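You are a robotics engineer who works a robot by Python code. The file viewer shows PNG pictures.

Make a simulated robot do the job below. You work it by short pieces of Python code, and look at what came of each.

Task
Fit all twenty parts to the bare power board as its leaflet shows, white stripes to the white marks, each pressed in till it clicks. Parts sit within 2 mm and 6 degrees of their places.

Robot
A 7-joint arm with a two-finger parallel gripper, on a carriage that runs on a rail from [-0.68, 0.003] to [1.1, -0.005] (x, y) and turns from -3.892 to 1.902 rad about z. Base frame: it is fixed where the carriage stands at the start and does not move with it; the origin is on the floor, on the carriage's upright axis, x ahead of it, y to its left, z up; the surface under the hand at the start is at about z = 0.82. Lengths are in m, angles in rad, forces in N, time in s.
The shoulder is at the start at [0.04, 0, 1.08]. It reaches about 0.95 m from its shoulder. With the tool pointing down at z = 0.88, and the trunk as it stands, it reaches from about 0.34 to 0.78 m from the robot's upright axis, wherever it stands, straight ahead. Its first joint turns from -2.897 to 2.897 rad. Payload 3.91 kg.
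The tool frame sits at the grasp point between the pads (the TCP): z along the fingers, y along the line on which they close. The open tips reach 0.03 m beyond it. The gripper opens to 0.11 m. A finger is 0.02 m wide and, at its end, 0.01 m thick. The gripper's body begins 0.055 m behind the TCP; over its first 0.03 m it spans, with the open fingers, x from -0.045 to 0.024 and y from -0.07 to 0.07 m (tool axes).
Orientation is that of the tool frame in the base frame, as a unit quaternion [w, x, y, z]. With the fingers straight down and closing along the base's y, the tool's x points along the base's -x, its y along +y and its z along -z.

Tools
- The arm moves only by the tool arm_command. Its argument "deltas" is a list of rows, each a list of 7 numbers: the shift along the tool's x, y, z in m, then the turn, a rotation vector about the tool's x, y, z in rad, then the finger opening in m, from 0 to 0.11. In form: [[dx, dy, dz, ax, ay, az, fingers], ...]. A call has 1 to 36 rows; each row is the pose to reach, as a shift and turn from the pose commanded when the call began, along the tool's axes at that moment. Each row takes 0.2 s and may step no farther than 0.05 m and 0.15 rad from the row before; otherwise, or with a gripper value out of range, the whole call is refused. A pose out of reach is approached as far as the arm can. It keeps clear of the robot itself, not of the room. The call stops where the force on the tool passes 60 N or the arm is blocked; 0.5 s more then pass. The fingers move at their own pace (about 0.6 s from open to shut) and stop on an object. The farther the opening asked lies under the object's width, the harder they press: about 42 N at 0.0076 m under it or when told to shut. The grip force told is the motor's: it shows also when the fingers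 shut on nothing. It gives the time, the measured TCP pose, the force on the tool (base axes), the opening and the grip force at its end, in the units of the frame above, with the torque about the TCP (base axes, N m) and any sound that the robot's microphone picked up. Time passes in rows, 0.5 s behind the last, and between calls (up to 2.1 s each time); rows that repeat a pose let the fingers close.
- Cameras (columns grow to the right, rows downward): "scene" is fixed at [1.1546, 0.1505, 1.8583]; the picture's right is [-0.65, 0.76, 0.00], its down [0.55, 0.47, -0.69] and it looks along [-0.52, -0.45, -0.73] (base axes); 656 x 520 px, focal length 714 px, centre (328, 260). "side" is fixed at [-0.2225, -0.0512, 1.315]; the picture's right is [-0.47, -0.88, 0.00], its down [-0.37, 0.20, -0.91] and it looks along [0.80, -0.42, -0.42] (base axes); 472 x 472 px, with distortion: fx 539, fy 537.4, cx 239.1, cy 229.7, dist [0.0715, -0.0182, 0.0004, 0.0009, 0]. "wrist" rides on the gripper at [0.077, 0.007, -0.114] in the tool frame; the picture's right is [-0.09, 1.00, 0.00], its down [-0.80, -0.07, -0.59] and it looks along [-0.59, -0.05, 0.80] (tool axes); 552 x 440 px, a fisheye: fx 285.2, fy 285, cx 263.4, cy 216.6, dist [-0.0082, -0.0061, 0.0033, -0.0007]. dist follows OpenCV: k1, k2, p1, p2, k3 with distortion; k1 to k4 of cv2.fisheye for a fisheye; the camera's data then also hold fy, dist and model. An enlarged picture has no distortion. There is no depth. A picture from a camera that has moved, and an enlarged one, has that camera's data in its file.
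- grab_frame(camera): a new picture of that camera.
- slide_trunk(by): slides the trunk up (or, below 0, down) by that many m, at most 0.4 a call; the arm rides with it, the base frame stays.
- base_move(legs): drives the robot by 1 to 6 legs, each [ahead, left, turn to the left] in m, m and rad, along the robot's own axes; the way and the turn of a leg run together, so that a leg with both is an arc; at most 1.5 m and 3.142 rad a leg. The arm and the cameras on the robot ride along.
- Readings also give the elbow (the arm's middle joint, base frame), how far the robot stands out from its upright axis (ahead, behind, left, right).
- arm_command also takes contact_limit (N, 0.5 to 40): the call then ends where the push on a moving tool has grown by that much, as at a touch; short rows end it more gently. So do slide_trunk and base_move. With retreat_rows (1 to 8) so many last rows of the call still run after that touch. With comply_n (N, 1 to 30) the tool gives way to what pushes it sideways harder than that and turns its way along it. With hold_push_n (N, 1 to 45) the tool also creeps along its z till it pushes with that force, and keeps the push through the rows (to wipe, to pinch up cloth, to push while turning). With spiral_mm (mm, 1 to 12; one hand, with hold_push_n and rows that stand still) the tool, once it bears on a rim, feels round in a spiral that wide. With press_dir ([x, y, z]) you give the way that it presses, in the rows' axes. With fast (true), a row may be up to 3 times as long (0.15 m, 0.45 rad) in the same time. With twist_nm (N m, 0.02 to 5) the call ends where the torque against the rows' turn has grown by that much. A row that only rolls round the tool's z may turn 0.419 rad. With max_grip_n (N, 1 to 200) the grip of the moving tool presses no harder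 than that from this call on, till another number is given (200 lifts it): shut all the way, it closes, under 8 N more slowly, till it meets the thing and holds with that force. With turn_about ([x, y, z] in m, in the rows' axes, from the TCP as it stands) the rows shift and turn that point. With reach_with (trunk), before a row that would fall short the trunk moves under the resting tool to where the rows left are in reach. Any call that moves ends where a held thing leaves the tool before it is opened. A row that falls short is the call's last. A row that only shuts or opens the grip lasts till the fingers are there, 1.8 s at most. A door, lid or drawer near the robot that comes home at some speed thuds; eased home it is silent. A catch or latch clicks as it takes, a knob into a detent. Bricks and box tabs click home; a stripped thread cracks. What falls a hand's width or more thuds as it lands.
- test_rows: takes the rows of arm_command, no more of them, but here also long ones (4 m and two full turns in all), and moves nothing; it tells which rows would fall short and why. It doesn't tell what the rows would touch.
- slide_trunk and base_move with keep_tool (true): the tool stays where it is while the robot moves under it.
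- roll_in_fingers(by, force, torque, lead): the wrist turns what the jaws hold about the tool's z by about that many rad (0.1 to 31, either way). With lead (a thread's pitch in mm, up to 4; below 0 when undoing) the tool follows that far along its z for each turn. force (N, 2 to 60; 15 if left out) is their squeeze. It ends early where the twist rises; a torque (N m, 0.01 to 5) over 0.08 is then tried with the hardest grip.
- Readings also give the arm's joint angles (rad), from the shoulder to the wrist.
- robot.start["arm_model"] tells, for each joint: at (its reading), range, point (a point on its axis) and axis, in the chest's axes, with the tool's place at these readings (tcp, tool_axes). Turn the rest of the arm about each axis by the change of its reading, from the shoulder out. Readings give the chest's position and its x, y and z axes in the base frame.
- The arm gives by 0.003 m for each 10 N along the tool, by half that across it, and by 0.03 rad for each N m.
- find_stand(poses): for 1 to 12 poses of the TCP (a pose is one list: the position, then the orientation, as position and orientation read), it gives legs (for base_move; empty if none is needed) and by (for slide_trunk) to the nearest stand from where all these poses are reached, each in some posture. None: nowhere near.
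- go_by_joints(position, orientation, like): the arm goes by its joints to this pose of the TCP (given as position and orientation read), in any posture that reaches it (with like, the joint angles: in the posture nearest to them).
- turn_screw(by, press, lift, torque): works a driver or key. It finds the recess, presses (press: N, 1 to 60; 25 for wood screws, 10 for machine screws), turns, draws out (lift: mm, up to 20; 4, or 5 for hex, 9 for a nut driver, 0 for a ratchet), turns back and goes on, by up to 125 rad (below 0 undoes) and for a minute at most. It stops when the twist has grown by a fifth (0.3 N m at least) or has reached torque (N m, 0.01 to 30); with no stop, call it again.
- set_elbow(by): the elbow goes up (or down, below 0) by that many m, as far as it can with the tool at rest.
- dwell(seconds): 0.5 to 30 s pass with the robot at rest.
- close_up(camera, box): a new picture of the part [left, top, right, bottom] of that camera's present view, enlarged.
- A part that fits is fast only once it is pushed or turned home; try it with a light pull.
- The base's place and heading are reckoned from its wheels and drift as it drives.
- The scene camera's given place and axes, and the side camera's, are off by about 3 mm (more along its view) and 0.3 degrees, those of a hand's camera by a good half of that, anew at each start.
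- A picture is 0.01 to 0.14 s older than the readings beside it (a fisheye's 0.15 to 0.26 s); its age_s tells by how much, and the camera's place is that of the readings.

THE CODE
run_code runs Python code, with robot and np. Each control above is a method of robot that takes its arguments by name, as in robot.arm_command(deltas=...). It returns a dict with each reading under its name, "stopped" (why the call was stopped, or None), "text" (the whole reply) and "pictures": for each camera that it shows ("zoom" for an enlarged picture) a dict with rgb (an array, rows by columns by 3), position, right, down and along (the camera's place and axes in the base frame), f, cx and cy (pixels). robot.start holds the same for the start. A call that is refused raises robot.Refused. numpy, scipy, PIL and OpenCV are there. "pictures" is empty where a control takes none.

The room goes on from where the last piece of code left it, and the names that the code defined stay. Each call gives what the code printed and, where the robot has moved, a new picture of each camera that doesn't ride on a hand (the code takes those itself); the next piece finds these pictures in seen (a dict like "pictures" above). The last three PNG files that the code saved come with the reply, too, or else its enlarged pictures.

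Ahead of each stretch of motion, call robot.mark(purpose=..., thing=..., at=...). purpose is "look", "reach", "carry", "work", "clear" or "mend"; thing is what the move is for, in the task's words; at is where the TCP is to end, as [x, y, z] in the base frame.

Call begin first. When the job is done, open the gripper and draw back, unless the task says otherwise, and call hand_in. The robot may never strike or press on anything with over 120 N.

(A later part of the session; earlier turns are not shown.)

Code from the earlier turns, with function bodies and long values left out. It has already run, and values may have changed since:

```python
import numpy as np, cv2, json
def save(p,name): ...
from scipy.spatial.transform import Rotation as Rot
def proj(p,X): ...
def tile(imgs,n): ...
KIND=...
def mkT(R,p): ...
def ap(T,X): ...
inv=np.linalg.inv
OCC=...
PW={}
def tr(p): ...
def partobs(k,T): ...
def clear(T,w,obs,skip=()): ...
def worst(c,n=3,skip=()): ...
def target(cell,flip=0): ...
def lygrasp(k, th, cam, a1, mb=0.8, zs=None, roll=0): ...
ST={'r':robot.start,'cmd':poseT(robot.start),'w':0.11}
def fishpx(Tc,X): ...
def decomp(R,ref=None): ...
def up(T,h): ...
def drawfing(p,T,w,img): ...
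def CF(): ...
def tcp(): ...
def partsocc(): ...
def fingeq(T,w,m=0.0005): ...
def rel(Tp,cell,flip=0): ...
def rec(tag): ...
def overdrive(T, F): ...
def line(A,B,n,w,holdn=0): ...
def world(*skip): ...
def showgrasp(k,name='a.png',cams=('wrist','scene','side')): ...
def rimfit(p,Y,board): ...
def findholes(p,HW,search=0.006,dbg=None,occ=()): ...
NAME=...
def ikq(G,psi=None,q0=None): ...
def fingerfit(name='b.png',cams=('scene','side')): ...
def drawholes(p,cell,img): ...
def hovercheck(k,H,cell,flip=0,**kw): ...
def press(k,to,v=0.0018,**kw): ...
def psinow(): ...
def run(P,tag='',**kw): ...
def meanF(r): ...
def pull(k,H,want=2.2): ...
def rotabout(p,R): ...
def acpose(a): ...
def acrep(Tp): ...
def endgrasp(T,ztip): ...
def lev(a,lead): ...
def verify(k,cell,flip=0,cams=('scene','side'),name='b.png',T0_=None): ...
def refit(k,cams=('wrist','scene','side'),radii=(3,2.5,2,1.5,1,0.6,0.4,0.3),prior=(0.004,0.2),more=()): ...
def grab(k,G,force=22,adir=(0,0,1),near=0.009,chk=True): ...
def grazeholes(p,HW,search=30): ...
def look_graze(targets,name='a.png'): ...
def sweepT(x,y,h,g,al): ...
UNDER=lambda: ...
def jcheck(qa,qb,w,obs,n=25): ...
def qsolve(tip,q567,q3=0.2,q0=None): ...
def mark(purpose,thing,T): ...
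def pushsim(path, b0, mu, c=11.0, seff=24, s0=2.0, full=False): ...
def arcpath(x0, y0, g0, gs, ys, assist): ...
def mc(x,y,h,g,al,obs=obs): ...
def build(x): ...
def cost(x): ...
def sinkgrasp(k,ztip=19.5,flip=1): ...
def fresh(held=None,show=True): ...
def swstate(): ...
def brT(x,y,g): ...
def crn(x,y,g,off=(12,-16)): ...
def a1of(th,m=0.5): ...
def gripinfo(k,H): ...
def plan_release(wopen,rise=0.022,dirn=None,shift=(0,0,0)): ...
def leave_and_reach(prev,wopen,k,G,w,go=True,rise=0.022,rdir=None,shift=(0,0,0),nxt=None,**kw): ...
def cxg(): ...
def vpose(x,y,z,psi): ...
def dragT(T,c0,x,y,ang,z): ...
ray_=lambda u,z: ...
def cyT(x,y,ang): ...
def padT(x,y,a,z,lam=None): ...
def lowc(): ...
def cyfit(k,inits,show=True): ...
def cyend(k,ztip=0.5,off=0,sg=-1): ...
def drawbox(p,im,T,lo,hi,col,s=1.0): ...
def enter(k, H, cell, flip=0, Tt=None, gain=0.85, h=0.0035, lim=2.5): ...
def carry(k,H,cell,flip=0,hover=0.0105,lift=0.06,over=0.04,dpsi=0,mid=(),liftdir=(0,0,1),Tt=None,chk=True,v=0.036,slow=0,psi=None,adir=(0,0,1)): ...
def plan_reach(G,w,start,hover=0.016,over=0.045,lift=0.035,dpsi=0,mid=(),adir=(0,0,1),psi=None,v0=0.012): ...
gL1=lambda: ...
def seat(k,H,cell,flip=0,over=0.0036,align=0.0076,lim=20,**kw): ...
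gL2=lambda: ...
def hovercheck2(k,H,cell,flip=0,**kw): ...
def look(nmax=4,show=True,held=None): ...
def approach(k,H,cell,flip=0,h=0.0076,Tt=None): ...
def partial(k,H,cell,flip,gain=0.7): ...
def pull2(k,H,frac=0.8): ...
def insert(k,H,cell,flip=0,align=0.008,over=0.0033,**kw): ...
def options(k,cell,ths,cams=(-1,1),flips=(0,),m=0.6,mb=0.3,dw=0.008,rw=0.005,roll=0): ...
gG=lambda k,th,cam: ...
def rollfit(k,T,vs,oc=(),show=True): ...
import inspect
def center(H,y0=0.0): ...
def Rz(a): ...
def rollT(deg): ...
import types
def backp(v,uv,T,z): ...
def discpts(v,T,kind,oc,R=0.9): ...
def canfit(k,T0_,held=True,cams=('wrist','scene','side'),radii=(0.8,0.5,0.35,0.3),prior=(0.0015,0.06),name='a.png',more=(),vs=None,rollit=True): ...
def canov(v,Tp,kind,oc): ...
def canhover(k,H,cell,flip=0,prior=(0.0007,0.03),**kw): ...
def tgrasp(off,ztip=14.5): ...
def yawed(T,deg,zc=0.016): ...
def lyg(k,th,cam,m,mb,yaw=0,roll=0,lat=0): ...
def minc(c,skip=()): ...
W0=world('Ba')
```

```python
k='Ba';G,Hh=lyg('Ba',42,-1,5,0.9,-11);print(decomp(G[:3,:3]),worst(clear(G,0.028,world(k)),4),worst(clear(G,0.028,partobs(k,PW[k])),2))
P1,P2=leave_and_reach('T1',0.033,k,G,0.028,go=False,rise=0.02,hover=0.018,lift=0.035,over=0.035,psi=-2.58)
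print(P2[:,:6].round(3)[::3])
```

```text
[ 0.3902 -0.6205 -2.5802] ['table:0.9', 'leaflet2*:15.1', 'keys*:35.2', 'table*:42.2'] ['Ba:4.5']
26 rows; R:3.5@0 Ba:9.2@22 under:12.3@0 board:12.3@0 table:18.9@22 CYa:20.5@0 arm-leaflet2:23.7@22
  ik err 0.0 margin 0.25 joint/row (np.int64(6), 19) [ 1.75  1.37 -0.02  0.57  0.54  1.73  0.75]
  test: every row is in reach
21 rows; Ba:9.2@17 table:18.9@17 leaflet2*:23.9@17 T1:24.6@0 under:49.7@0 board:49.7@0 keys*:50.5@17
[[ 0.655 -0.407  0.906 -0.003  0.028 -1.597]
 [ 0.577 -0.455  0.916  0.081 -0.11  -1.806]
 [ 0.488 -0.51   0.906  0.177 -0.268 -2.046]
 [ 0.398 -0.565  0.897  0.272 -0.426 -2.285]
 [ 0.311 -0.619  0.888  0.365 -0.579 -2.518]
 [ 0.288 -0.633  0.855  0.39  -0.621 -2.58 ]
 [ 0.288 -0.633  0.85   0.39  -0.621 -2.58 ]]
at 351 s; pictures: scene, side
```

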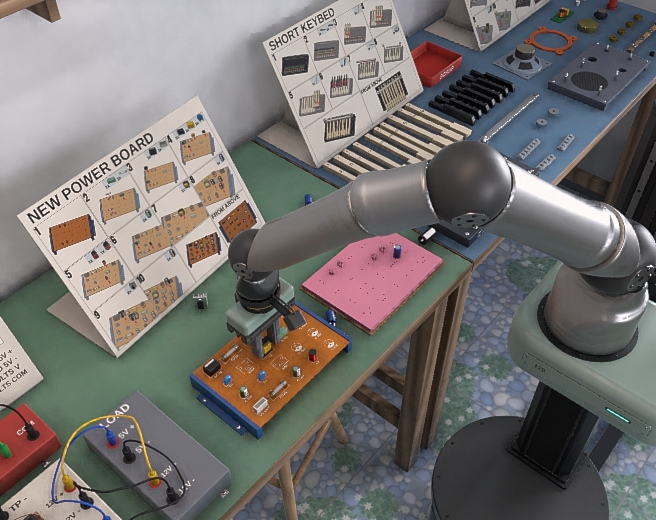

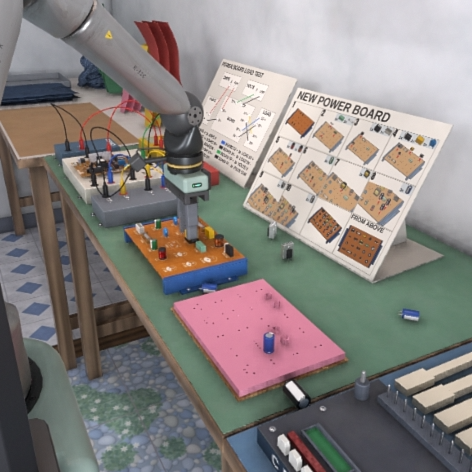

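```python
leave_and_reach('T1',0.033,k,G,0.028,go=True,rise=0.02,hover=0.018,lift=0.035,over=0.035,psi=-2.58)
Tv,_=verify('T1','T1',0)
Tp=canfit(k,PW[k],held=False,radii=(2,1.5,1,0.6,0.4,0.3),prior=(0.002,0.1),more=OCC)
```

```text
26 rows; R:3.5@0 Ba:9.2@22 under:12.3@0 board:12.3@0 table:18.9@22 CYa:20.5@0 arm-leaflet2:23.7@22
  ik err 0.0 margin 0.25 joint/row (np.int64(6), 19) [ 1.75  1.37 -0.02  0.57  0.54  1.73  0.75]
  test: every row is in reach
21 rows; Ba:9.2@17 table:18.9@17 leaflet2*:23.9@17 T1:24.6@0 under:49.7@0 board:49.7@0 keys*:50.5@17
[release] n=5 t=352.7 stop=None F=[-1.0, 0.5, -0.8] M=[0.01, 0.04, 0.0] w=32.7 g=0.0 q=[ 0.37  0.78 -0.64  1.7   0.55  0.87  0.35] []
[to Ba] n=21 t=356.9 stop=None F=[0.0, 0.0, -0.6] M=[0.01, 0.02, -0.02] w=28.1 g=0.1 q=[ 1.61  1.39 -0.5   0.63  0.97  1.8   0.62] ['mean force: [0.01, -0.06, -0.06]']
Traceback (most recent call last):
  File "code120", line 10, in leave_and_reach
    mark('reach',NAME[KIND[k]],G);r=run(P2,'to '+k,base=ST['goal']);look();rec('hover '+k);showgrasp(k)
                                                                    ~~~~^^
  File "code168", line 5, in look
    return _look(nmax,show,held)
  File "code29", line 9, in look
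    HW=np.vstack([FH,BHW]);c=ap(inv(Tc),HW);ang=np.degrees(np.arctan2(np.hypot(c[:,0],c[:,1]),c[:,2]));px=np.array([fishpx(Tc,X) for X in HW]);d=Tc[:3,3]-HW;dist=np.linalg.norm(d,axis=1)
                                                                                                                    ~~~~~~^^^^^^
  File "code18", line 13, in fishpx
    c=ap(inv(Tc),X);r=np.hypot(c[0],c[1]);th=np.arctan2(r,c[2]);k=W0['dist'];td=th*(1+k[0]*th**2+k[1]*th**4+k[2]*th**6+k[3]*th**8)
                                                                  ~~^^^^^^^^
TypeError: list indices must be integers or slices, not str
at 357 s; pictures: scene, side
```

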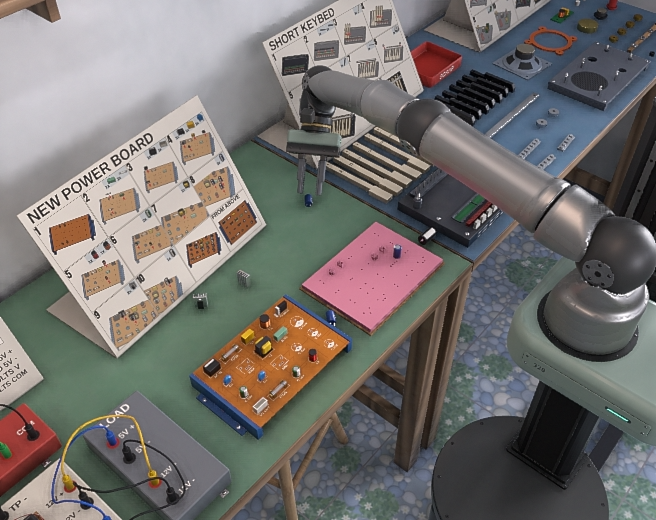

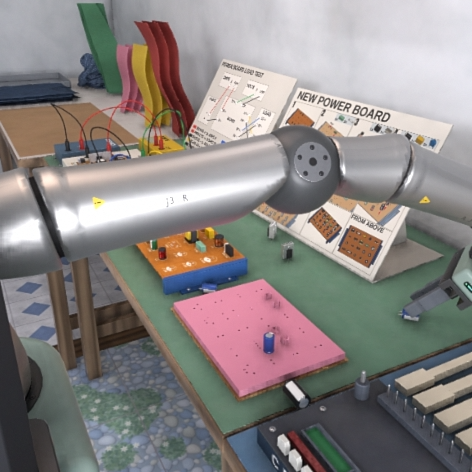

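```python
W0=robot.start['pictures']['wrist']
import dis
used=set()
def names(co):
    s={i.argval for i in dis.get_instructions(co) if i.opname in('LOAD_GLOBAL','LOAD_NAME')}
    for c in co.co_consts:
        if isinstance(c,types.CodeType): s|=names(c)
    return s
for n,f in list(globals().items()):
    if isinstance(f,types.FunctionType) and f.__code__.co_filename.startswith('code'): used|=names(f.__code__)
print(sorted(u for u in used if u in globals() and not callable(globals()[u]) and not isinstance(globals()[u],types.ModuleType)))
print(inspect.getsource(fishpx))
look();rec('hover Ba')
Tv,_=verify('T1','T1',0,cams=('scene',))
Tp=canfit(k,PW[k],held=False,radii=(2,1.5,1,0.6,0.4,0.3),prior=(0.002,0.1),more=OCC)
```

```text
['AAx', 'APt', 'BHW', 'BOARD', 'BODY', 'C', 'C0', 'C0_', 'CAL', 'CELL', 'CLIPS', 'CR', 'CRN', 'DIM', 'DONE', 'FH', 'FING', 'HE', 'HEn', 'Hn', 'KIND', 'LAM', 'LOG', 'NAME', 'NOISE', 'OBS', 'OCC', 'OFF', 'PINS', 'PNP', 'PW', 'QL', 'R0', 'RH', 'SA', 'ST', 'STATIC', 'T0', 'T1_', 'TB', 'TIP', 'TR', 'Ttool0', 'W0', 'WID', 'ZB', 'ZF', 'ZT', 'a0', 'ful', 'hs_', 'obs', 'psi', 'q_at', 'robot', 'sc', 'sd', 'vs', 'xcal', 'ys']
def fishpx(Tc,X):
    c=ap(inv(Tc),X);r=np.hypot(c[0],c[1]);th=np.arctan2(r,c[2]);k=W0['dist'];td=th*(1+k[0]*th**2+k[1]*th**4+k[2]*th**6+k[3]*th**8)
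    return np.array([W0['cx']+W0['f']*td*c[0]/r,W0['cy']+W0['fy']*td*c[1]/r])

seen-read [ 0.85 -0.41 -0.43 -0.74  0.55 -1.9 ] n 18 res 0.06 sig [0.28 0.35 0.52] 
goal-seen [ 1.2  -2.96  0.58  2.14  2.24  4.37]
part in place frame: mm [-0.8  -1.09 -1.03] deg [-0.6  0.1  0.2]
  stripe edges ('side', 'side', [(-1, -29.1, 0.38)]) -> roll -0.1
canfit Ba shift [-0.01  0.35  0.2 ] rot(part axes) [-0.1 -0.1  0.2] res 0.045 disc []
at 357 s; pictures: b.png, a.png
```

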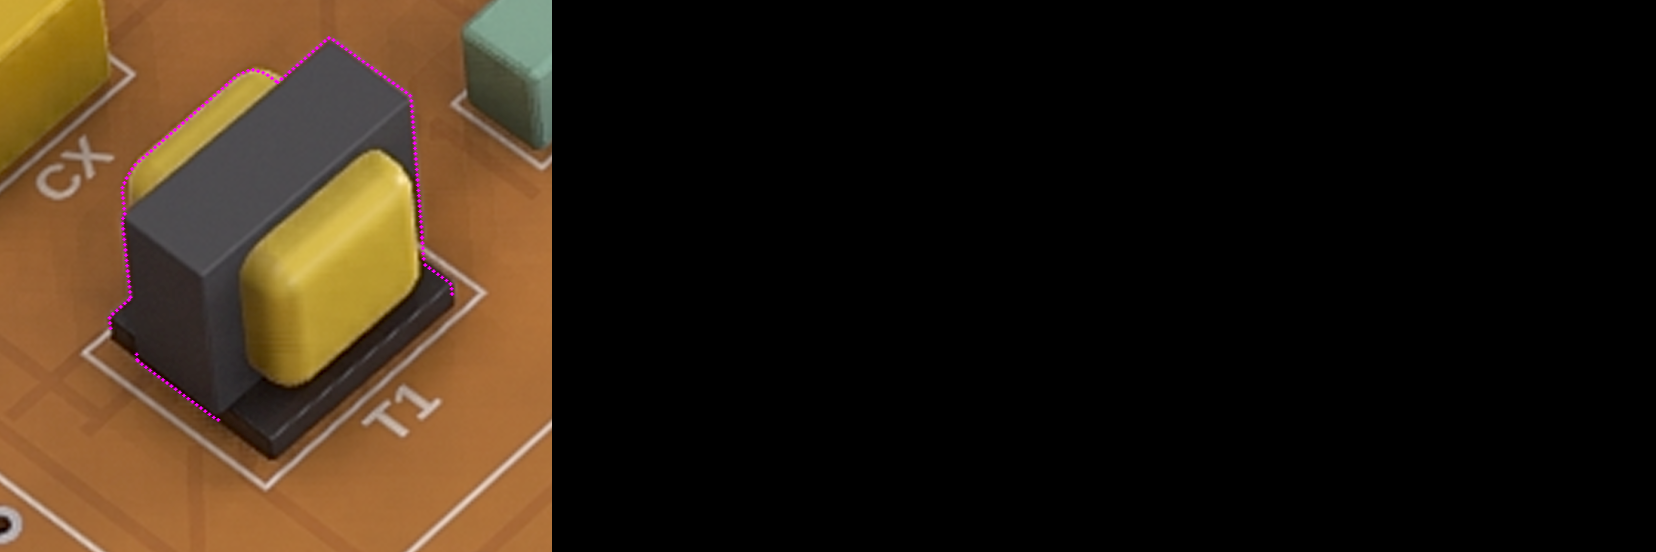

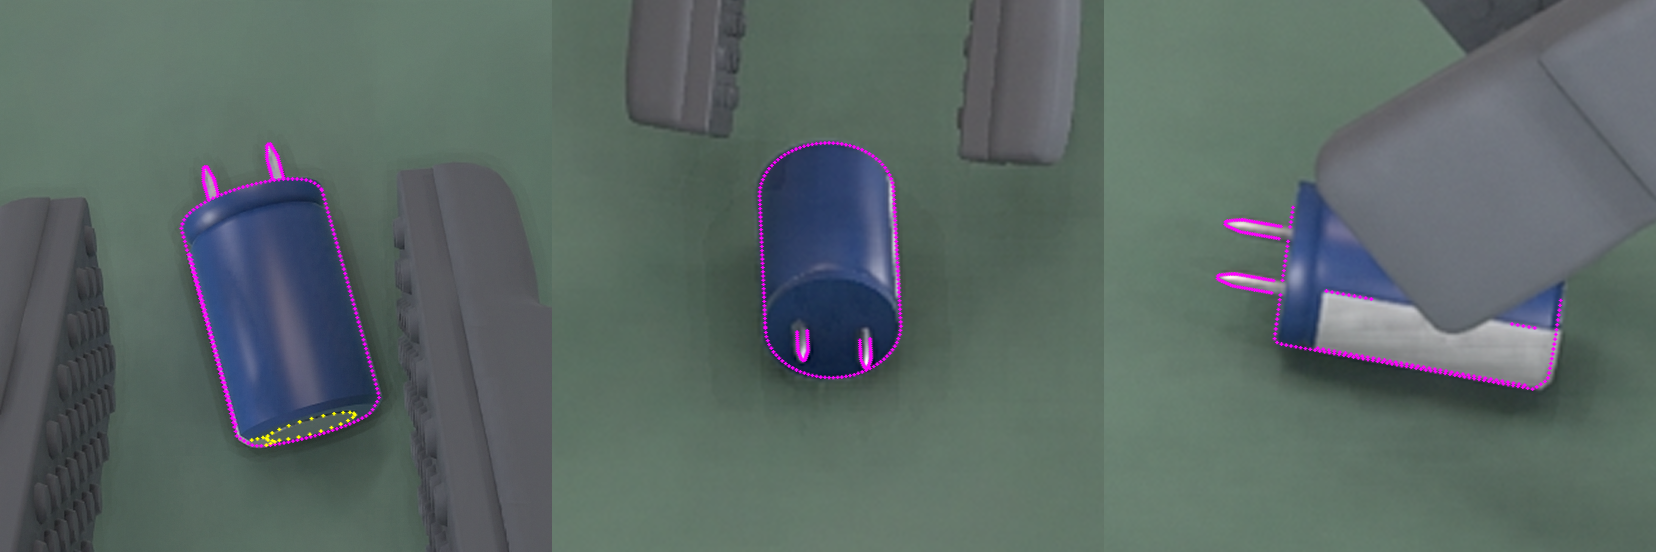

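```python
PW[k]=Tp;G,Hh=lyg('Ba',42,-1,5,1.2,-11)
Tk=grab(k,G,24);Tp=canfit(k,tcp()@center(Hh),radii=(2.5,2,1.5,1,0.6,0.4,0.3),prior=(0.002,0.1),more=OCC);H=inv(tcp())@Tp;gripinfo(k,H);print(H.round(4))
Gp=target('C25b')@inv(H);print(Gp[:3,2].round(2),decomp(Gp[:3,:3]),worst(clear(Gp,0.015,world()),5),worst(clear(Gp,0.021,world()),5))
```

```text
5 rows; table:1.2@3 leaflet2*:15.6@3 keys*:35.5@3 table*:42.5@3 wall*:130.7@2
[grip Ba] n=6 t=359.2 stop=None F=[-0.4, 0.5, 0.3] M=[0.0, 0.0, 0.0] w=14.7 g=21.5 q=[ 1.63  1.44 -0.5   0.55  0.97  1.8   0.65] ['mean force: [-0.1, 0.09, 0.28]']
seen-read [ 0.52 -1.35 -1.17 -0.95  0.35 -1.58] n 12 res 0.11 sig [0.29 0.4  0.55] 
goal-seen [ 0.68  0.1   1.48 -3.12 -1.63  3.07]
  stripe edges ('scene', 'side', [(-1, -30.9, 0.25)]) -> roll -1.9
canfit Ba shift [0.61 0.43 2.37] rot(part axes) [ 0.2 -0.1 -3.4] res 0.051 disc []
finger tip corners in part frame [[4.3, -0.7, 5.8], [-9.0, 1.4, 20.6]] hand axis [-0.73  0.11 -0.67]
[[ 0.6619 -0.107  -0.7419  0.0114]
 [-0.1553 -0.9879  0.0038 -0.0001]
 [-0.7333  0.1127 -0.6705  0.0371]
 [ 0.      0.      0.      1.    ]]
[-0.73  0.12 -0.67] [0.131  0.8256 2.9791] ['under:5.7', 'board:5.7', 'CYb*:12.5', 'R:16.5', 'L2:16.8'] ['under:5.7', 'board:5.7', 'CYb*:12.5', 'L2:14.4', 'R:15.9']
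at 359 s; pictures: scene, side, a.png
```

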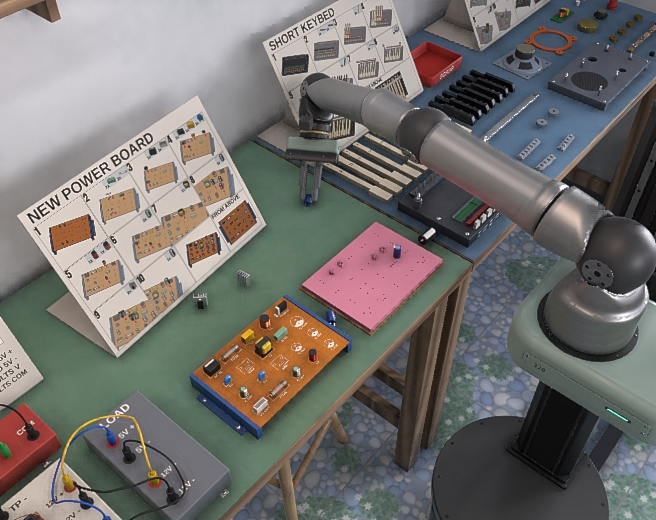

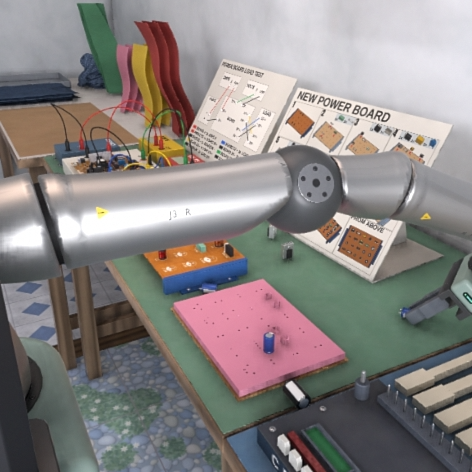

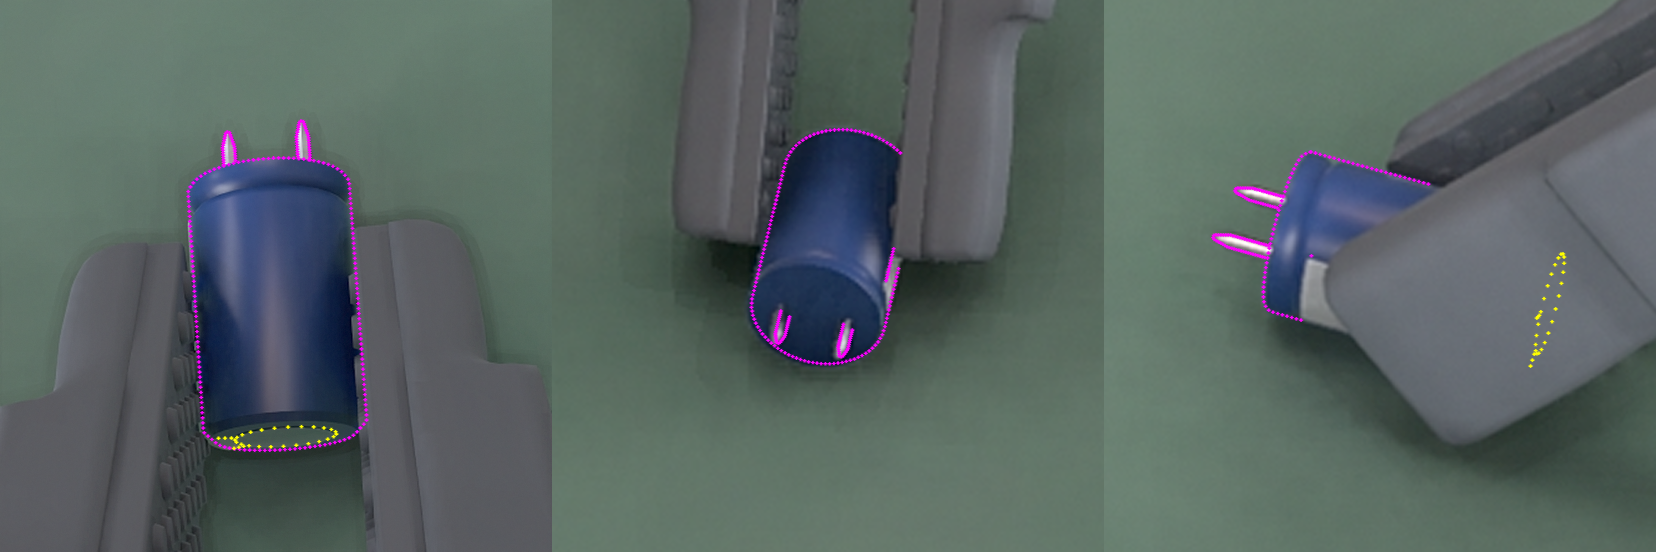

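```python
P,Gp=carry(k,H,'C25b',0,lift=0.07,over=0.045,psi=-3.3)
print(P[:,:6].round(3)[::3])
```

```text
24 rows; held-under:4.5@20 held-board:4.5@20 table:8.5@0 held-table:9.8@0 under:16.2@20 board:16.2@20 arm-leaflet2:18.8@0
  ik err 0.0 margin 0.21 joint/row (np.int64(6), 1) [ 0.33  1.06 -0.63  1.46  0.03  1.41  2.41]
  test: every row is in reach
[[ 0.287 -0.633  0.84   0.391 -0.621 -2.585]
 [ 0.314 -0.608  0.903  0.366 -0.482 -2.654]
 [ 0.379 -0.549  0.908  0.307 -0.153 -2.817]
 [ 0.443 -0.491  0.913  0.248  0.175 -2.981]
 [ 0.508 -0.432  0.918  0.189  0.504 -3.144]
 [ 0.566 -0.38   0.918  0.136  0.798 -3.29 ]
 [ 0.571 -0.375  0.881  0.131  0.826 -3.304]
 [ 0.571 -0.375  0.878  0.131  0.826 -3.304]]
at 359 s; pictures: scene, side
```

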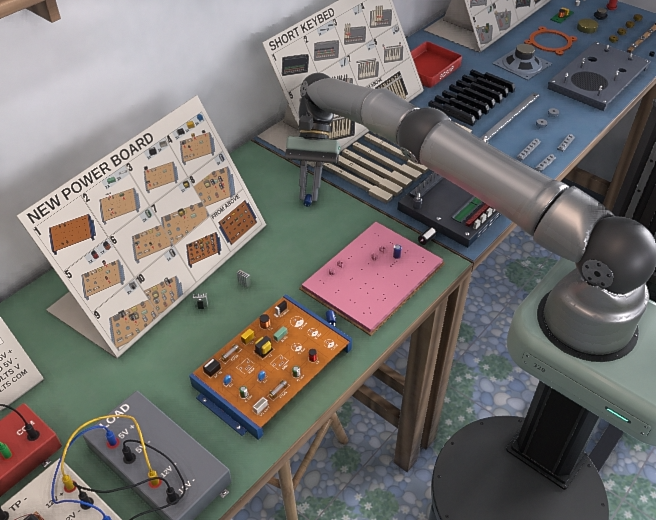

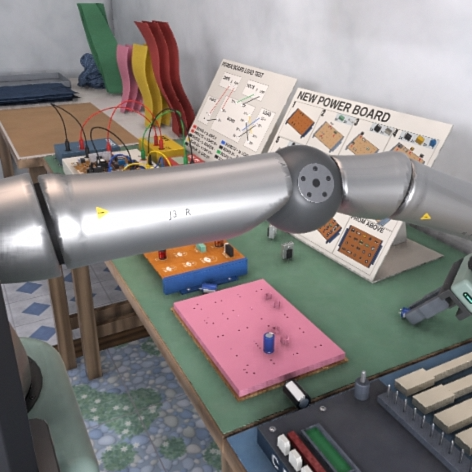

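```python
mark('carry',NAME[KIND[k]],Gp);r=run(P,'carry Ba')
H1=canhover(k,H,'C25b');gripinfo(k,H1)
```

```text
[carry Ba] n=24 t=364.0 stop=None F=[0.1, 0.4, 0.2] M=[-0.01, -0.01, 0.03] w=14.7 g=21.8 q=[ 0.09  1.31 -1.13  1.48  0.45  1.49  2.05] ['mean force: [0.15, -0.16, -0.08]']
seen-read [-0.64 -1.18  0.47 -0.51  0.37  1.5 ] n 19 res 0.1 sig [0.02 0.04 0.08] 
goal-seen [ 1.55  0.97 -1.88  2.15  0.94 -6.48]
part in place frame: mm [-1.53 -1.18 12.36] deg [-0.1 -0.1  0.4]
  stripe edges ('side', 'top', [(-1, -29.0, 0.19), (1, 34.7, 0.27)]) -> roll 2.9
  stripe edges ('side', 'side', [(1, 29.4, 0.4)]) -> roll 0.4
canfit Ba shift [-0.34  0.07 -0.1 ] rot(part axes) [0.1 1.2 3.5] res 0.051 disc [('side', 29, np.float64(0.622))]
part in place frame: mm [-1.87 -1.11 12.26] deg [-0.   1.1  3.9]
pin tips off holes [array([-1.74, -1.11,  6.26]), array([-2.24, -1.13,  6.26])]
finger tip corners in part frame [[4.4, -1.0, 6.0], [-8.9, 1.9, 20.5]] hand axis [-0.71  0.16 -0.69]
at 364 s; pictures: scene, side, a.png
```

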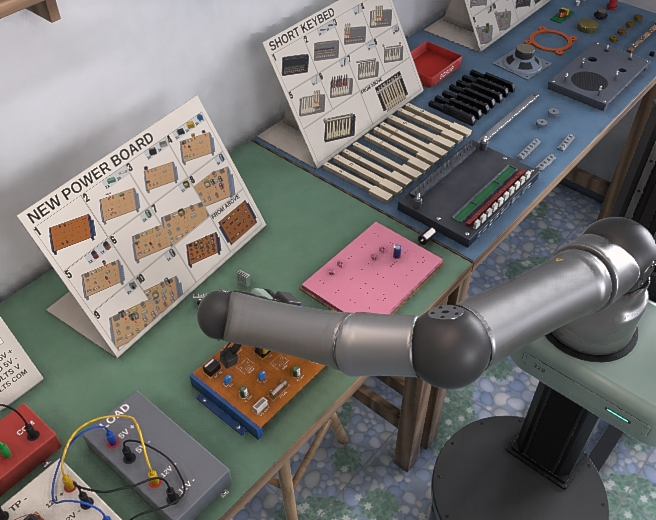

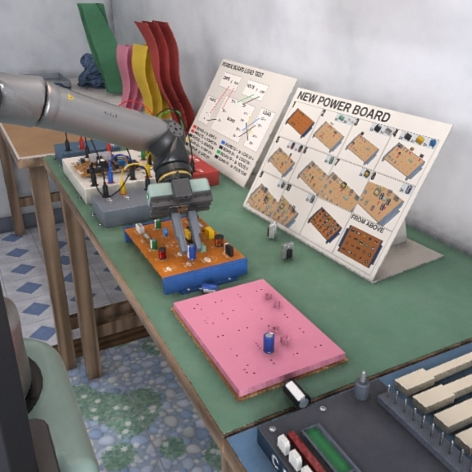

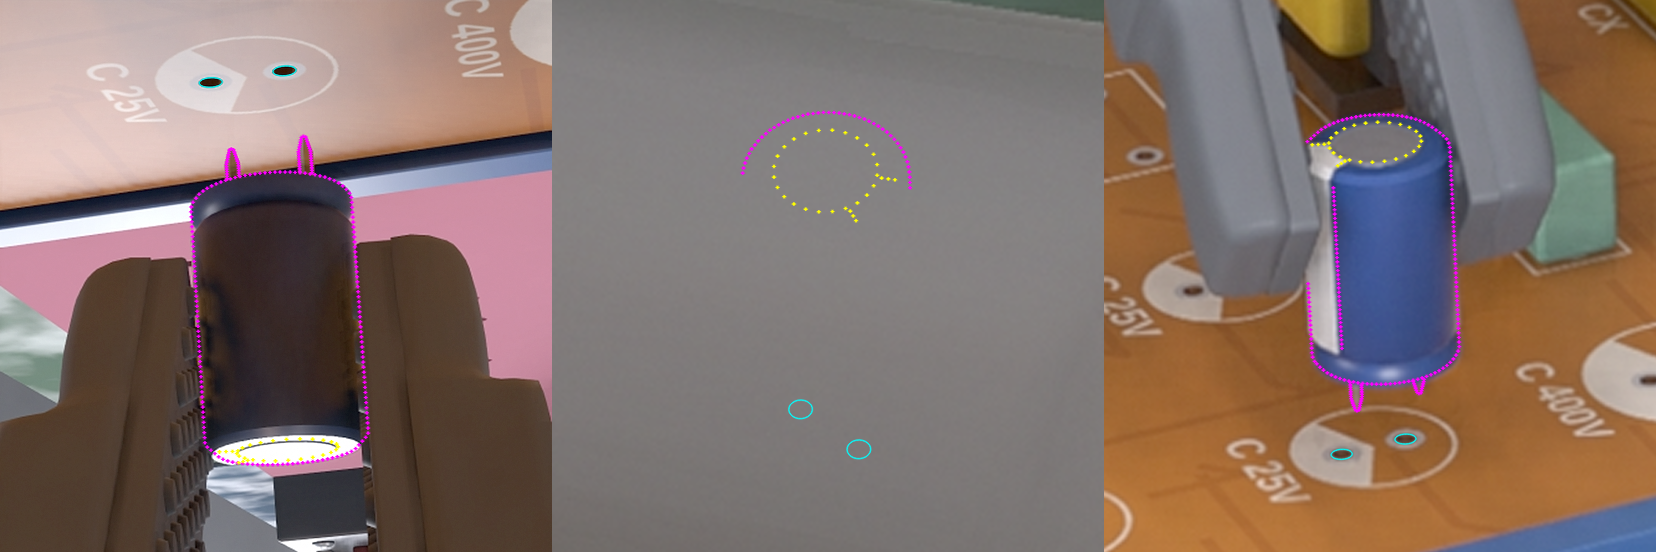

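```python
def blend(A,B,f=0.5):
    D=inv(A)@B;return A@mkT(Rot.from_rotvec(Rot.from_matrix(D[:3,:3]).as_rotvec()*f).as_matrix(),D[:3,3]*f)
H=blend(H,H1,0.4);approach(k,H,'C25b',Tt=partial(k,H,'C25b',0,0.7))
```

```text
[approach Ba] n=6 t=365.3 stop=None F=[0.2, 0.2, -1.6] M=[-0.03, -0.05, 0.03] w=14.7 g=21.2 q=[ 0.1   1.33 -1.14  1.46  0.48  1.52  2.05] ['mean force: [0.19, 0.06, -0.24]']
seen-read [-1.14 -1.17 -0.4   0.25  1.35  0.84] n 17 res 0.11 sig [0.02 0.04 0.09] 
goal-seen [-1.19 -0.83 -0.07 -4.33 -0.84  1.3 ]
part in place frame: mm [0.65 0.65 7.71] deg [ 0.2  0.  -0.1]
pin tips off holes [array([0.64, 0.68, 1.69]), array([0.65, 0.68, 1.72])]
at 365 s; pictures: scene, side, a.png
```

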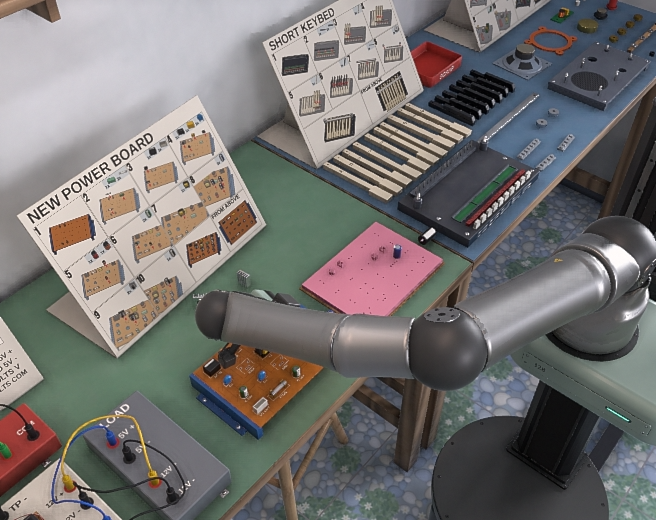

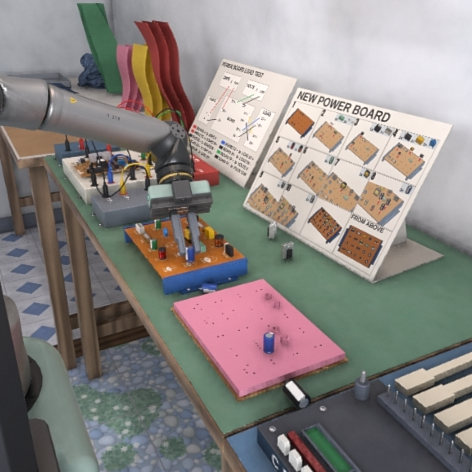

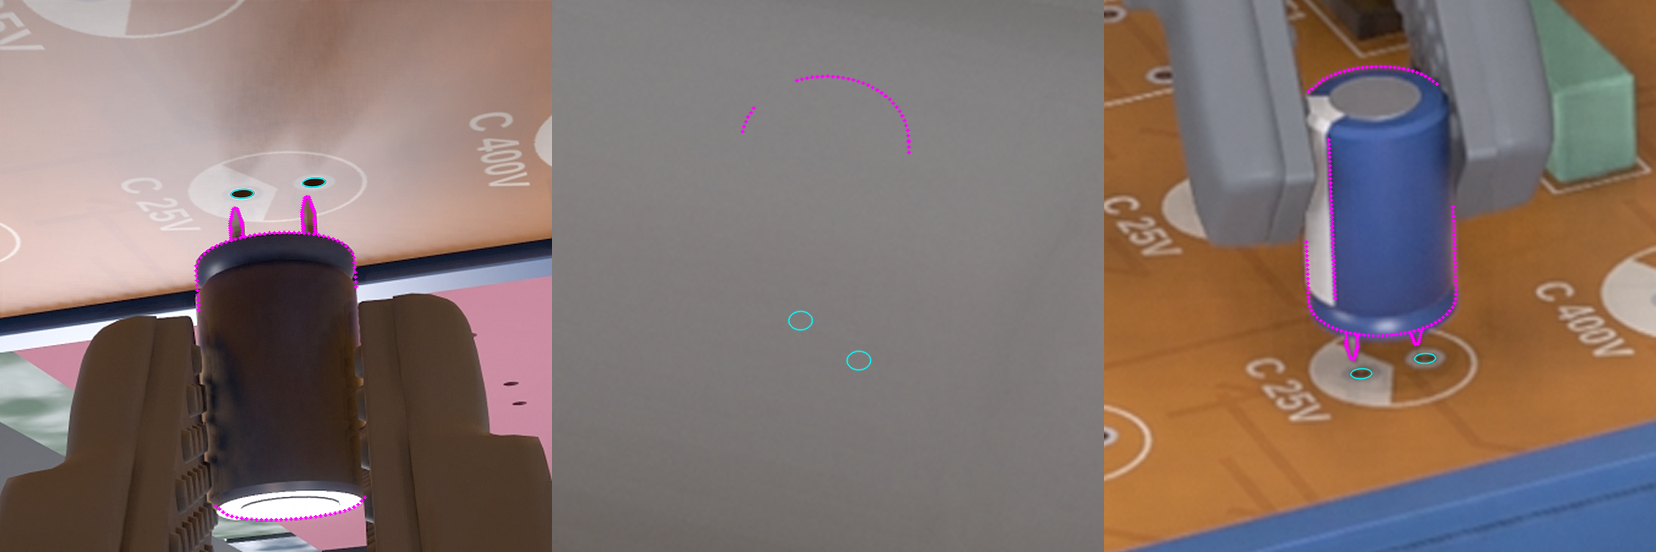

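```python
ok=seat(k,H,'C25b',0,over=0.0034,align=0.007,Tt=partial(k,H,'C25b',0,0.65))
```

```text
[insert Ba] n=8 t=367.1 stop=None F=[-0.8, 1.2, 11.1] M=[0.11, 0.21, 0.0] w=14.7 g=21.3 q=[ 0.1   1.35 -1.13  1.45  0.49  1.51  2.07] ['mean force: [-0.17, 1.25, 11.3]', 'heard: snap']
11.3 N -> ease off 3.2 mm
[ease Ba] n=4 t=368.0 stop=None F=[-0.4, -0.2, 2.0] M=[0.06, 0.08, -0.01] w=14.7 g=21.6 q=[ 0.1   1.35 -1.13  1.46  0.49  1.51  2.07] []
seen-read [-1.05 -0.95 -0.88  0.23  3.29  0.82] n 14 res 0.16 sig [0.03 0.04 0.13] 
goal-seen [-0.56 -0.1  -0.2   7.4  -6.44  1.03]
part in place frame: mm [0.58 0.1  0.1 ] deg [-0.4  0.4 -0.1]
SEATED
at 368 s; pictures: scene, side, a.png
```

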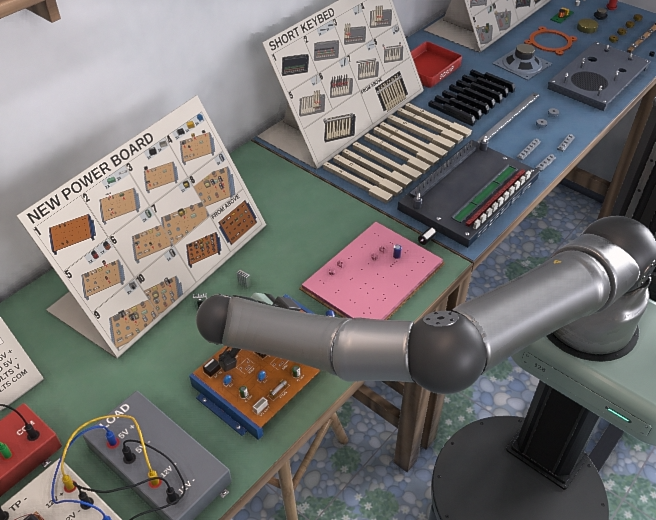

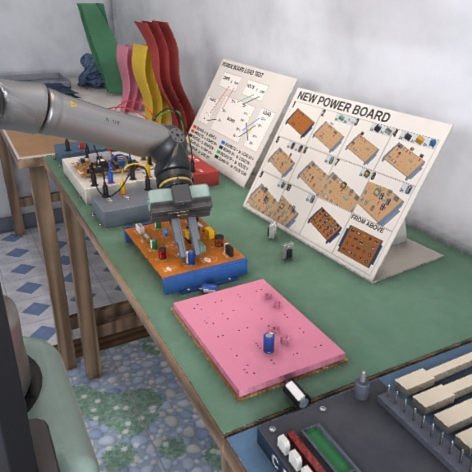

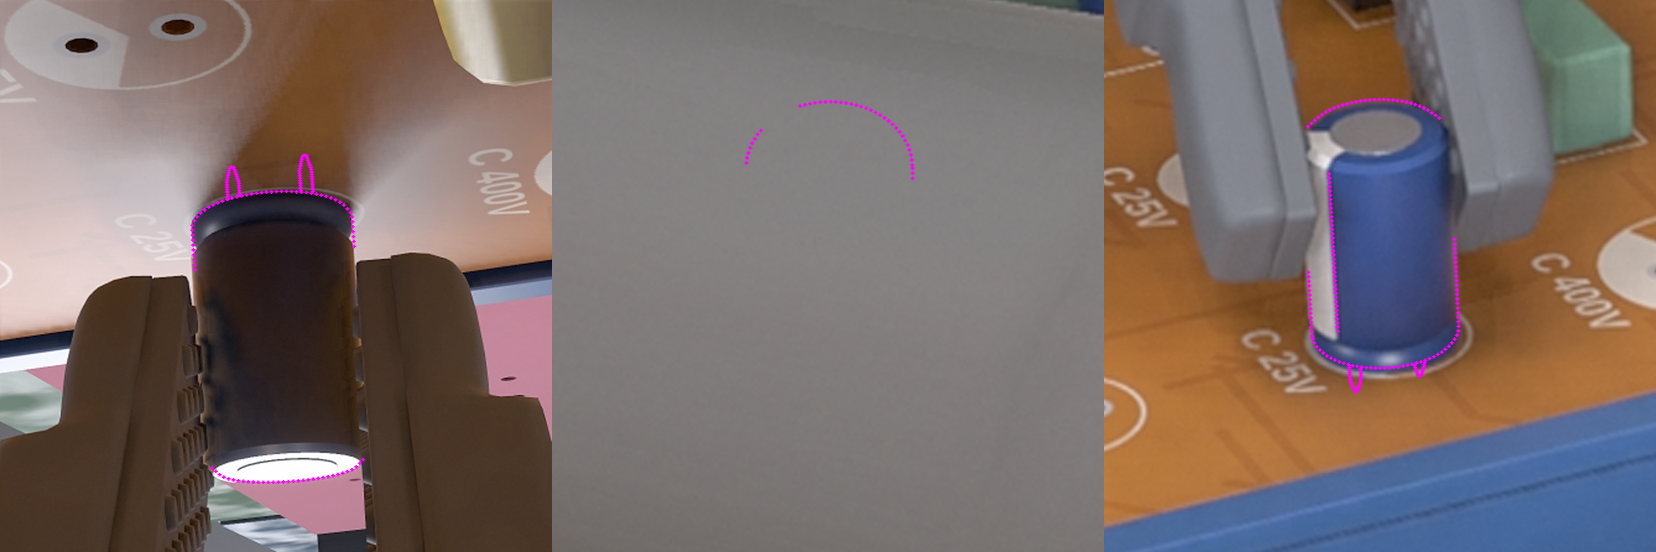

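```python
k='Bb';near=[o for o in world(k) if o[0] in('foam','foambase','foot','rail','board','Ba','Bc','fclip')];me=partobs(k,PW[k]);res=[]
for yaw in(-10,-15,-20,-25):
  for th in(42,46):
    for m in(2,4):
      for mb in(1.0,2.0):
        best=None
        for w in(0.021,0.023,0.025,0.027,0.029):
          for lat in(-2,-1,0,1,2):
            G,Hh=lyg(k,th,-1,m,mb,yaw,lat=lat);c=minc(clear(G,w,near));s=min(minc(clear(up(G,dz),w,me))[0] for dz in(0,0.004,0.008))
            sc_=min(c[0],s)
            if best is None or sc_>best[0]: best=(sc_,w,lat,c,s)
        Gp=target('C25c')@inv(Hh);print(yaw,th,m,mb,best,minc(clear(Gp,0.021,world(k)),('board','under')))
```

```text
-10 42 2 1.0 (np.float64(-0.9), 0.021, 2, (np.float64(-0.5), 'foam'), np.float64(-0.9)) (np.float64(5.9), 'L2')
-10 42 2 2.0 (np.float64(-0.7), 0.021, 1, (np.float64(-0.7), 'foam'), np.float64(0.2)) (np.float64(5.3), 'L2')
-10 42 4 1.0 (np.float64(-1.7), 0.021, 2, (np.float64(-1.7), 'foam'), np.float64(-0.6)) (np.float64(7.3), 'L2')
-10 42 4 2.0 (np.float64(-1.1), 0.021, 2, (np.float64(-1.1), 'foam'), np.float64(-0.4)) (np.float64(6.6), 'L2')
-10 46 2 1.0 (np.float64(-1.2), 0.021, 1, (np.float64(-1.2), 'foam'), np.float64(0.1)) (np.float64(7.3), 'Ba')
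-10 46 2 2.0 (np.float64(-0.7), 0.021, 2, (np.float64(-0.3), 'foam'), np.float64(-0.7)) (np.float64(6.7), 'L2')
-10 46 4 1.0 (np.float64(-1.8), 0.021, 2, (np.float64(-1.8), 'foam'), np.float64(-0.5)) (np.float64(7.3), 'Ba')
-10 46 4 2.0 (np.float64(-1.4), 0.021, 2, (np.float64(-1.4), 'foam'), np.float64(-0.4)) (np.float64(7.3), 'Ba')
-15 42 2 1.0 (np.float64(-0.8), 0.021, 0, (np.float64(-0.8), 'foam'), np.float64(0.1)) (np.float64(5.9), 'L2')
-15 42 2 2.0 (np.float64(-0.6), 0.021, 1, (np.float64(-0.3), 'foam'), np.float64(-0.6)) (np.float64(5.3), 'L2')
-15 42 4 1.0 (np.float64(-1.3), 0.021, 2, (np.float64(-1.3), 'foam'), np.float64(-1.3)) (np.float64(7.3), 'L2')
-15 42 4 2.0 (np.float64(-1.0), 0.021, 1, (np.float64(-1.0), 'foam'), np.float64(-0.1)) (np.float64(6.6), 'L2')
-15 46 2 1.0 (np.float64(-1.1), 0.021, 1, (np.float64(-1.1), 'foam'), np.float64(-0.8)) (np.float64(7.3), 'Ba')
-15 46 2 2.0 (np.float64(-0.5), 0.021, 1, (np.float64(-0.2), 'foam'), np.float64(-0.5)) (np.float64(6.7), 'L2')
-15 46 4 1.0 (np.float64(-1.2), 0.021, 2, (np.float64(-1.2), 'foam'), np.float64(-1.2)) (np.float64(7.3), 'Ba')
-15 46 4 2.0 (np.float64(-1.1), 0.021, 2, (np.float64(-1.1), 'foam'), np.float64(-1.0)) (np.float64(7.3), 'Ba')
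-20 42 2 1.0 (np.float64(-0.4), 0.023, 0, (np.float64(-0.4), 'foam'), np.float64(-0.1)) (np.float64(5.9), 'L2')
-20 42 2 2.0 (np.float64(-0.2), 0.023, 0, (np.float64(-0.2), 'foam'), np.float64(0.3)) (np.float64(5.3), 'L2')
-20 42 4 1.0 (np.float64(-1.2), 0.021, 1, (np.float64(-1.0), 'foam'), np.float64(-1.2)) (np.float64(7.3), 'L2')
-20 42 4 2.0 (np.float64(-0.7), 0.021, 0, (np.float64(-0.7), 'foam'), np.float64(0.0)) (np.float64(6.6), 'L2')
-20 46 2 1.0 (np.float64(-0.8), 0.021, 0, (np.float64(-0.6), 'foam'), np.float64(-0.8)) (np.float64(7.3), 'Ba')
-20 46 2 2.0 (np.float64(-0.2), 0.023, 0, (np.float64(-0.2), 'foam'), np.float64(0.4)) (np.float64(6.7), 'L2')
-20 46 4 1.0 (np.float64(-1.2), 0.021, 1, (np.float64(-1.2), 'foam'), np.float64(-1.1)) (np.float64(7.3), 'Ba')
-20 46 4 2.0 (np.float64(-0.8), 0.021, 1, (np.float64(-0.8), 'foam'), np.float64(-0.8)) (np.float64(7.3), 'Ba')
-25 42 2 1.0 (np.float64(-0.4), 0.023, -1, (np.float64(-0.4), 'foam'), np.float64(-0.3)) (np.float64(5.9), 'L2')
-25 42 2 2.0 (np.float64(0.2), 0.025, -1, (np.float64(0.2), 'foam'), np.float64(0.6)) (np.float64(5.3), 'L2')
-25 42 4 1.0 (np.float64(-0.7), 0.023, 0, (np.float64(-0.7), 'foam'), np.float64(-0.4)) (np.float64(7.3), 'L2')
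-25 42 4 2.0 (np.float64(-0.7), 0.023, -1, (np.float64(-0.7), 'foam'), np.float64(-0.3)) (np.float64(6.6), 'L2')
-25 46 2 1.0 (np.float64(-0.2), 0.025, 0, (np.float64(-0.2), 'foam'), np.float64(-0.1)) (np.float64(7.3), 'Ba')
-25 46 2 2.0 (np.float64(-0.2), 0.025, -1, (np.float64(-0.2), 'foam'), np.float64(0.5)) (np.float64(6.7), 'L2')
-25 46 4 1.0 (np.float64(-1.2), 0.021, -1, (np.float64(-1.2), 'foam'), np.float64(-1.1)) (np.float64(7.3), 'Ba')
-25 46 4 2.0 (np.float64(-0.5), 0.023, 0, (np.float64(-0.5), 'foam'), np.float64(0.2)) (np.float64(7.3), 'Ba')
at 368 s; pictures: none, as the robot has not moved
```

```python
from scipy.optimize import minimize
near=[o for o in world(k) if o[0] in('foam','foambase','foot','rail','table')]
def score(p,yaw,mb,show=False):
    th,m,roll,w,lat=p;th=np.clip(th,40,47);m=np.clip(m,1.2,4);roll=np.clip(roll,-14,14)
    G,Hh=lyg(k,th,-1,m,mb,yaw,roll=roll,lat=lat);c=clear(G,w/1000,near);s=min(minc(clear(up(G,dz),w/1000,me))[0] for dz in(0,0.005))
    v=min(min(x*1000+(0.8 if n=='table' else 0) for n,x in c.items()),s+0.3)
    if show: print('yaw',yaw,'mb',mb,np.round([th,m,roll,w,lat],1),worst(c,5),'can',s,'| place',worst(clear(target('C25c')@inv(Hh),0.021,world(k)),3,skip=('board','under')))
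    return -v
for yaw in(-12,-20):
  for mb in(2.5,3.3,4.0):
    r=min((minimize(score,x0,args=(yaw,mb),method='Nelder-Mead',options=dict(maxfev=150,initial_simplex=np.vstack([x0,np.array(x0)+np.diag([2,1,6,1.5,1])]))) for x0 in([41,1.5,-6,23,0],[41,1.5,4,23,0])),key=lambda r:r.fun);score(r.x,yaw,mb,True)
```

```text
yaw -12 mb 2.5 [42.4  2.  -5.3 21.4  0.1] ['table:0.5', 'foam:0.6', 'foot:0.6', 'foambase:2.5', 'rail:3.4'] can 1.1 | place ['L2:4.2', 'Ba:6.4', 'CYb*:12.8']
yaw -12 mb 3.3 [41.6  2.5 -6.3 20.6  0.6] ['foam:0.9', 'table:1.0', 'foot:1.0', 'foambase:3.1', 'rail:3.6'] can 0.6 | place ['L2:3.8', 'Ba:6.2', 'CYb*:10.9']
yaw -12 mb 4.0 [42.3  2.4 -6.4 20.8 -0.1] ['foam:1.3', 'foot:1.3', 'table:1.6', 'foambase:3.6', 'rail:3.8'] can 1.0 | place ['L2:3.5', 'Ba:6.1', 'CYb*:12.4']
yaw -20 mb 2.5 [41.7  1.4 -4.3 23.8 -0.2] ['table:0.8', 'foam:1.2', 'foot:1.2', 'rail:4.0', 'foambase:4.1'] can 0.9 | place ['L2:3.7', 'Ba:6.6', 'Ga*:10.6']
yaw -20 mb 3.3 [41.6  1.9 -5.1 24.2 -0. ] ['table:1.3', 'foam:1.7', 'foot:1.7', 'rail:4.2', 'foambase:4.4'] can 1.4 | place ['L2:3.3', 'Ba:6.4', 'CYb*:10.3']
yaw -20 mb 4.0 [41.3  2.6 -6.7 24.3  0.2] ['table:1.3', 'foam:2.1', 'foot:2.1', 'rail:4.5', 'foambase:4.7'] can 1.8 | place ['L2:3.3', 'Ba:6.1', 'CYb*:9.4']
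at 368 s; pictures: none, as the robot has not moved
```

```python
r=minimize(score,[41.6,1.9,-5.1,24.2,0],args=(-19,3.2),method='Nelder-Mead',options=dict(maxfev=150));score(r.x,-19,3.2,True)
gB=lambda:lyg('Bb',42,-1,2.0,3.2,-19,roll=-5,lat=0)
G,Hh=gB();print(decomp(G[:3,:3]),worst(clear(G,0.024,world(k)),6),minc(clear(G,0.024,me)))
P1,P2=leave_and_reach('Ba',0.021,k,G,0.024,go=False,rise=0.024,hover=0.013,lift=0.025,over=0.05,psi=-2.6)
print(P2[:,:6].round(3)[::2])
```

```text
yaw -19 mb 3.2 [40.   2.  -5.3 23.5  0. ] ['table:1.1', 'foam:1.5', 'foot:1.6', 'foambase:3.9', 'rail:4.2'] can 1.2 | place ['L2:2.8', 'CYb*:6.0', 'Ba:6.4']
[ 0.4372 -0.5936 -2.6368] ['table:1.2', 'foam:1.4', 'foot:1.5', 'rail:4.0', 'foambase:4.1', 'under:15.7'] (np.float64(1.5), 'Bb')
27 rows; rail:4.0@22 Bb:4.8@23 under:5.6@0 board:5.6@0 foam:8.8@23 foot:11.2@23 CYb*:13.7@0
  ik err 0.0 margin 0.52 joint/row (np.int64(6), 0) [ 1.34  0.78 -0.05  1.91  0.84  1.02  0.59]
  test: every row is in reach
22 rows; rail:4.0@17 Bb:4.8@18 foam:8.8@18 board:10.0@17 under:10.0@17 foot:11.2@18 table:14.2@18
[[ 0.571 -0.375  0.909  0.152  0.805 -3.324]
 [ 0.562 -0.376  0.914  0.192  0.611 -3.228]
 [ 0.553 -0.377  0.911  0.235  0.395 -3.123]
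 [ 0.544 -0.379  0.908  0.279  0.18  -3.017]
 [ 0.534 -0.38   0.905  0.323 -0.035 -2.911]
 [ 0.525 -0.382  0.902  0.367 -0.25  -2.806]
 [ 0.516 -0.383  0.899  0.411 -0.463 -2.701]
 [ 0.51  -0.384  0.877  0.437 -0.593 -2.637]
 [ 0.51  -0.384  0.852  0.437 -0.594 -2.637]
 [ 0.51  -0.384  0.848  0.437 -0.594 -2.637]
 [ 0.51  -0.384  0.848  0.437 -0.594 -2.637]]
at 368 s; pictures: scene, side
```

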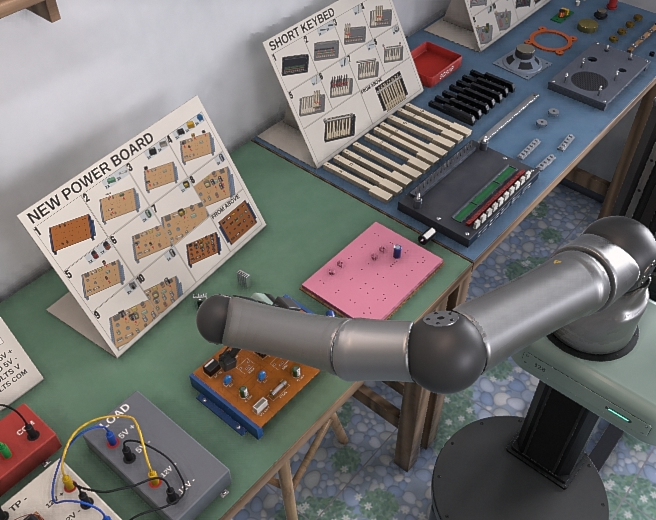

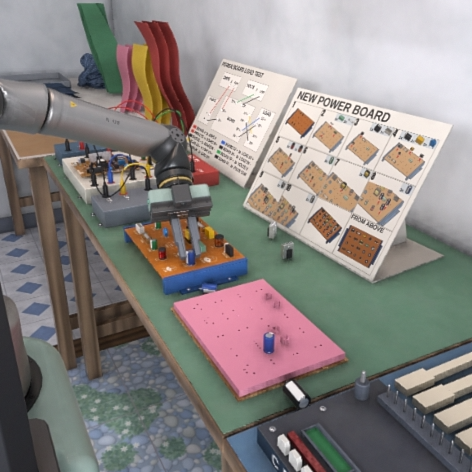

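```python
leave_and_reach('Ba',0.021,k,G,0.024,go=True,rise=0.024,hover=0.013,lift=0.025,over=0.05,psi=-2.6,adir=(-0.08,0,1))
Tv,_=verify('Ba','C25b',0)
Tp=canfit(k,PW[k],held=False,radii=(1.5,1,0.6,0.4,0.3),prior=(0.002,0.1),more=OCC,name=None);PW[k]=Tp
def boxlines(v,img,o,col=(0,255,255)):
    T=inv(o[2]);h=np.array(o[3]);X=np.array([[a,b,c] for a in(-1,1) for b in(-1,1) for c in(-1,1)])*h
    for i in range(8):
        for j in range(i):
            if np.sum(X[i]!=X[j])==1 and X[i][2]>0 and X[j][2]>0:
                S=ap(T,X[i]+(X[j]-X[i])*np.linspace(0,1,400)[:,None]);S=S[(S-v['position'])@v['along']>0.05]
                for u in proj(v,S)[::2]:
                    if 0<u[0]<img.shape[1] and 0<u[1]<img.shape[0]: cv2.circle(img,(int(u[0]*16),int(u[1]*16)),14,col,-1,cv2.LINE_AA,4)
    return img
ims=[]
for v in ST['vs']:
    im=drawfing(v,tcp(),ST['r']['gripper_width'],canov(v,Tp,'B',ST['oc']))
    for o in near:
        if o[0]!='table': boxlines(v,im,o)
    ims.append(im)
save(tile(ims,3),'a.png')
```

```text
27 rows; Bb:4.1@23 rail:5.1@23 under:5.6@0 board:5.6@0 foam:8.0@23 foot:11.7@23 CYb*:13.7@0
  ik err 0.0 margin 0.52 joint/row (np.int64(6), 0) [ 1.34  0.78 -0.05  1.91  0.84  1.02  0.59]
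  test: every row is in reach
22 rows; Bb:4.1@18 rail:5.1@18 foam:8.0@18 under:11.1@18 board:11.1@18 foot:11.7@18 table:14.2@18
[release] n=5 t=369.7 stop=None F=[0.6, -0.5, 0.2] M=[0.02, -0.03, 0.03] w=20.5 g=0.2 q=[ 0.09  1.31 -1.15  1.46  0.46  1.53  2.05] []
[to Bb] n=22 t=374.2 stop=None F=[0.3, -0.3, -0.4] M=[0.02, -0.02, 0.04] w=23.7 g=0.0 q=[ 0.91  0.89 -0.6   1.92  1.16  1.31  0.37] ['mean force: [0.24, 0.16, 0.24]']
seen-read [ 1.61 -2.41 -1.45 -1.05  1.08 -1.58] n 6 res 0.16 sig [0.13 0.12 0.21] 
goal-seen [ 0.74  0.57  1.02  4.68 -0.92  4.53]
part in place frame: mm [0.12 0.42 0.03] deg [-0.5 -0.3  0.1]
  stripe edges ('side', 'side', [(-1, -29.2, 0.39)]) -> roll -0.2
canfit Bb shift [ 0.07  0.   -0.12] rot(part axes) [-0.1 -0.2 -0.8] res 0.056 disc []
at 374 s; pictures: scene, side, b.png, a.png
```

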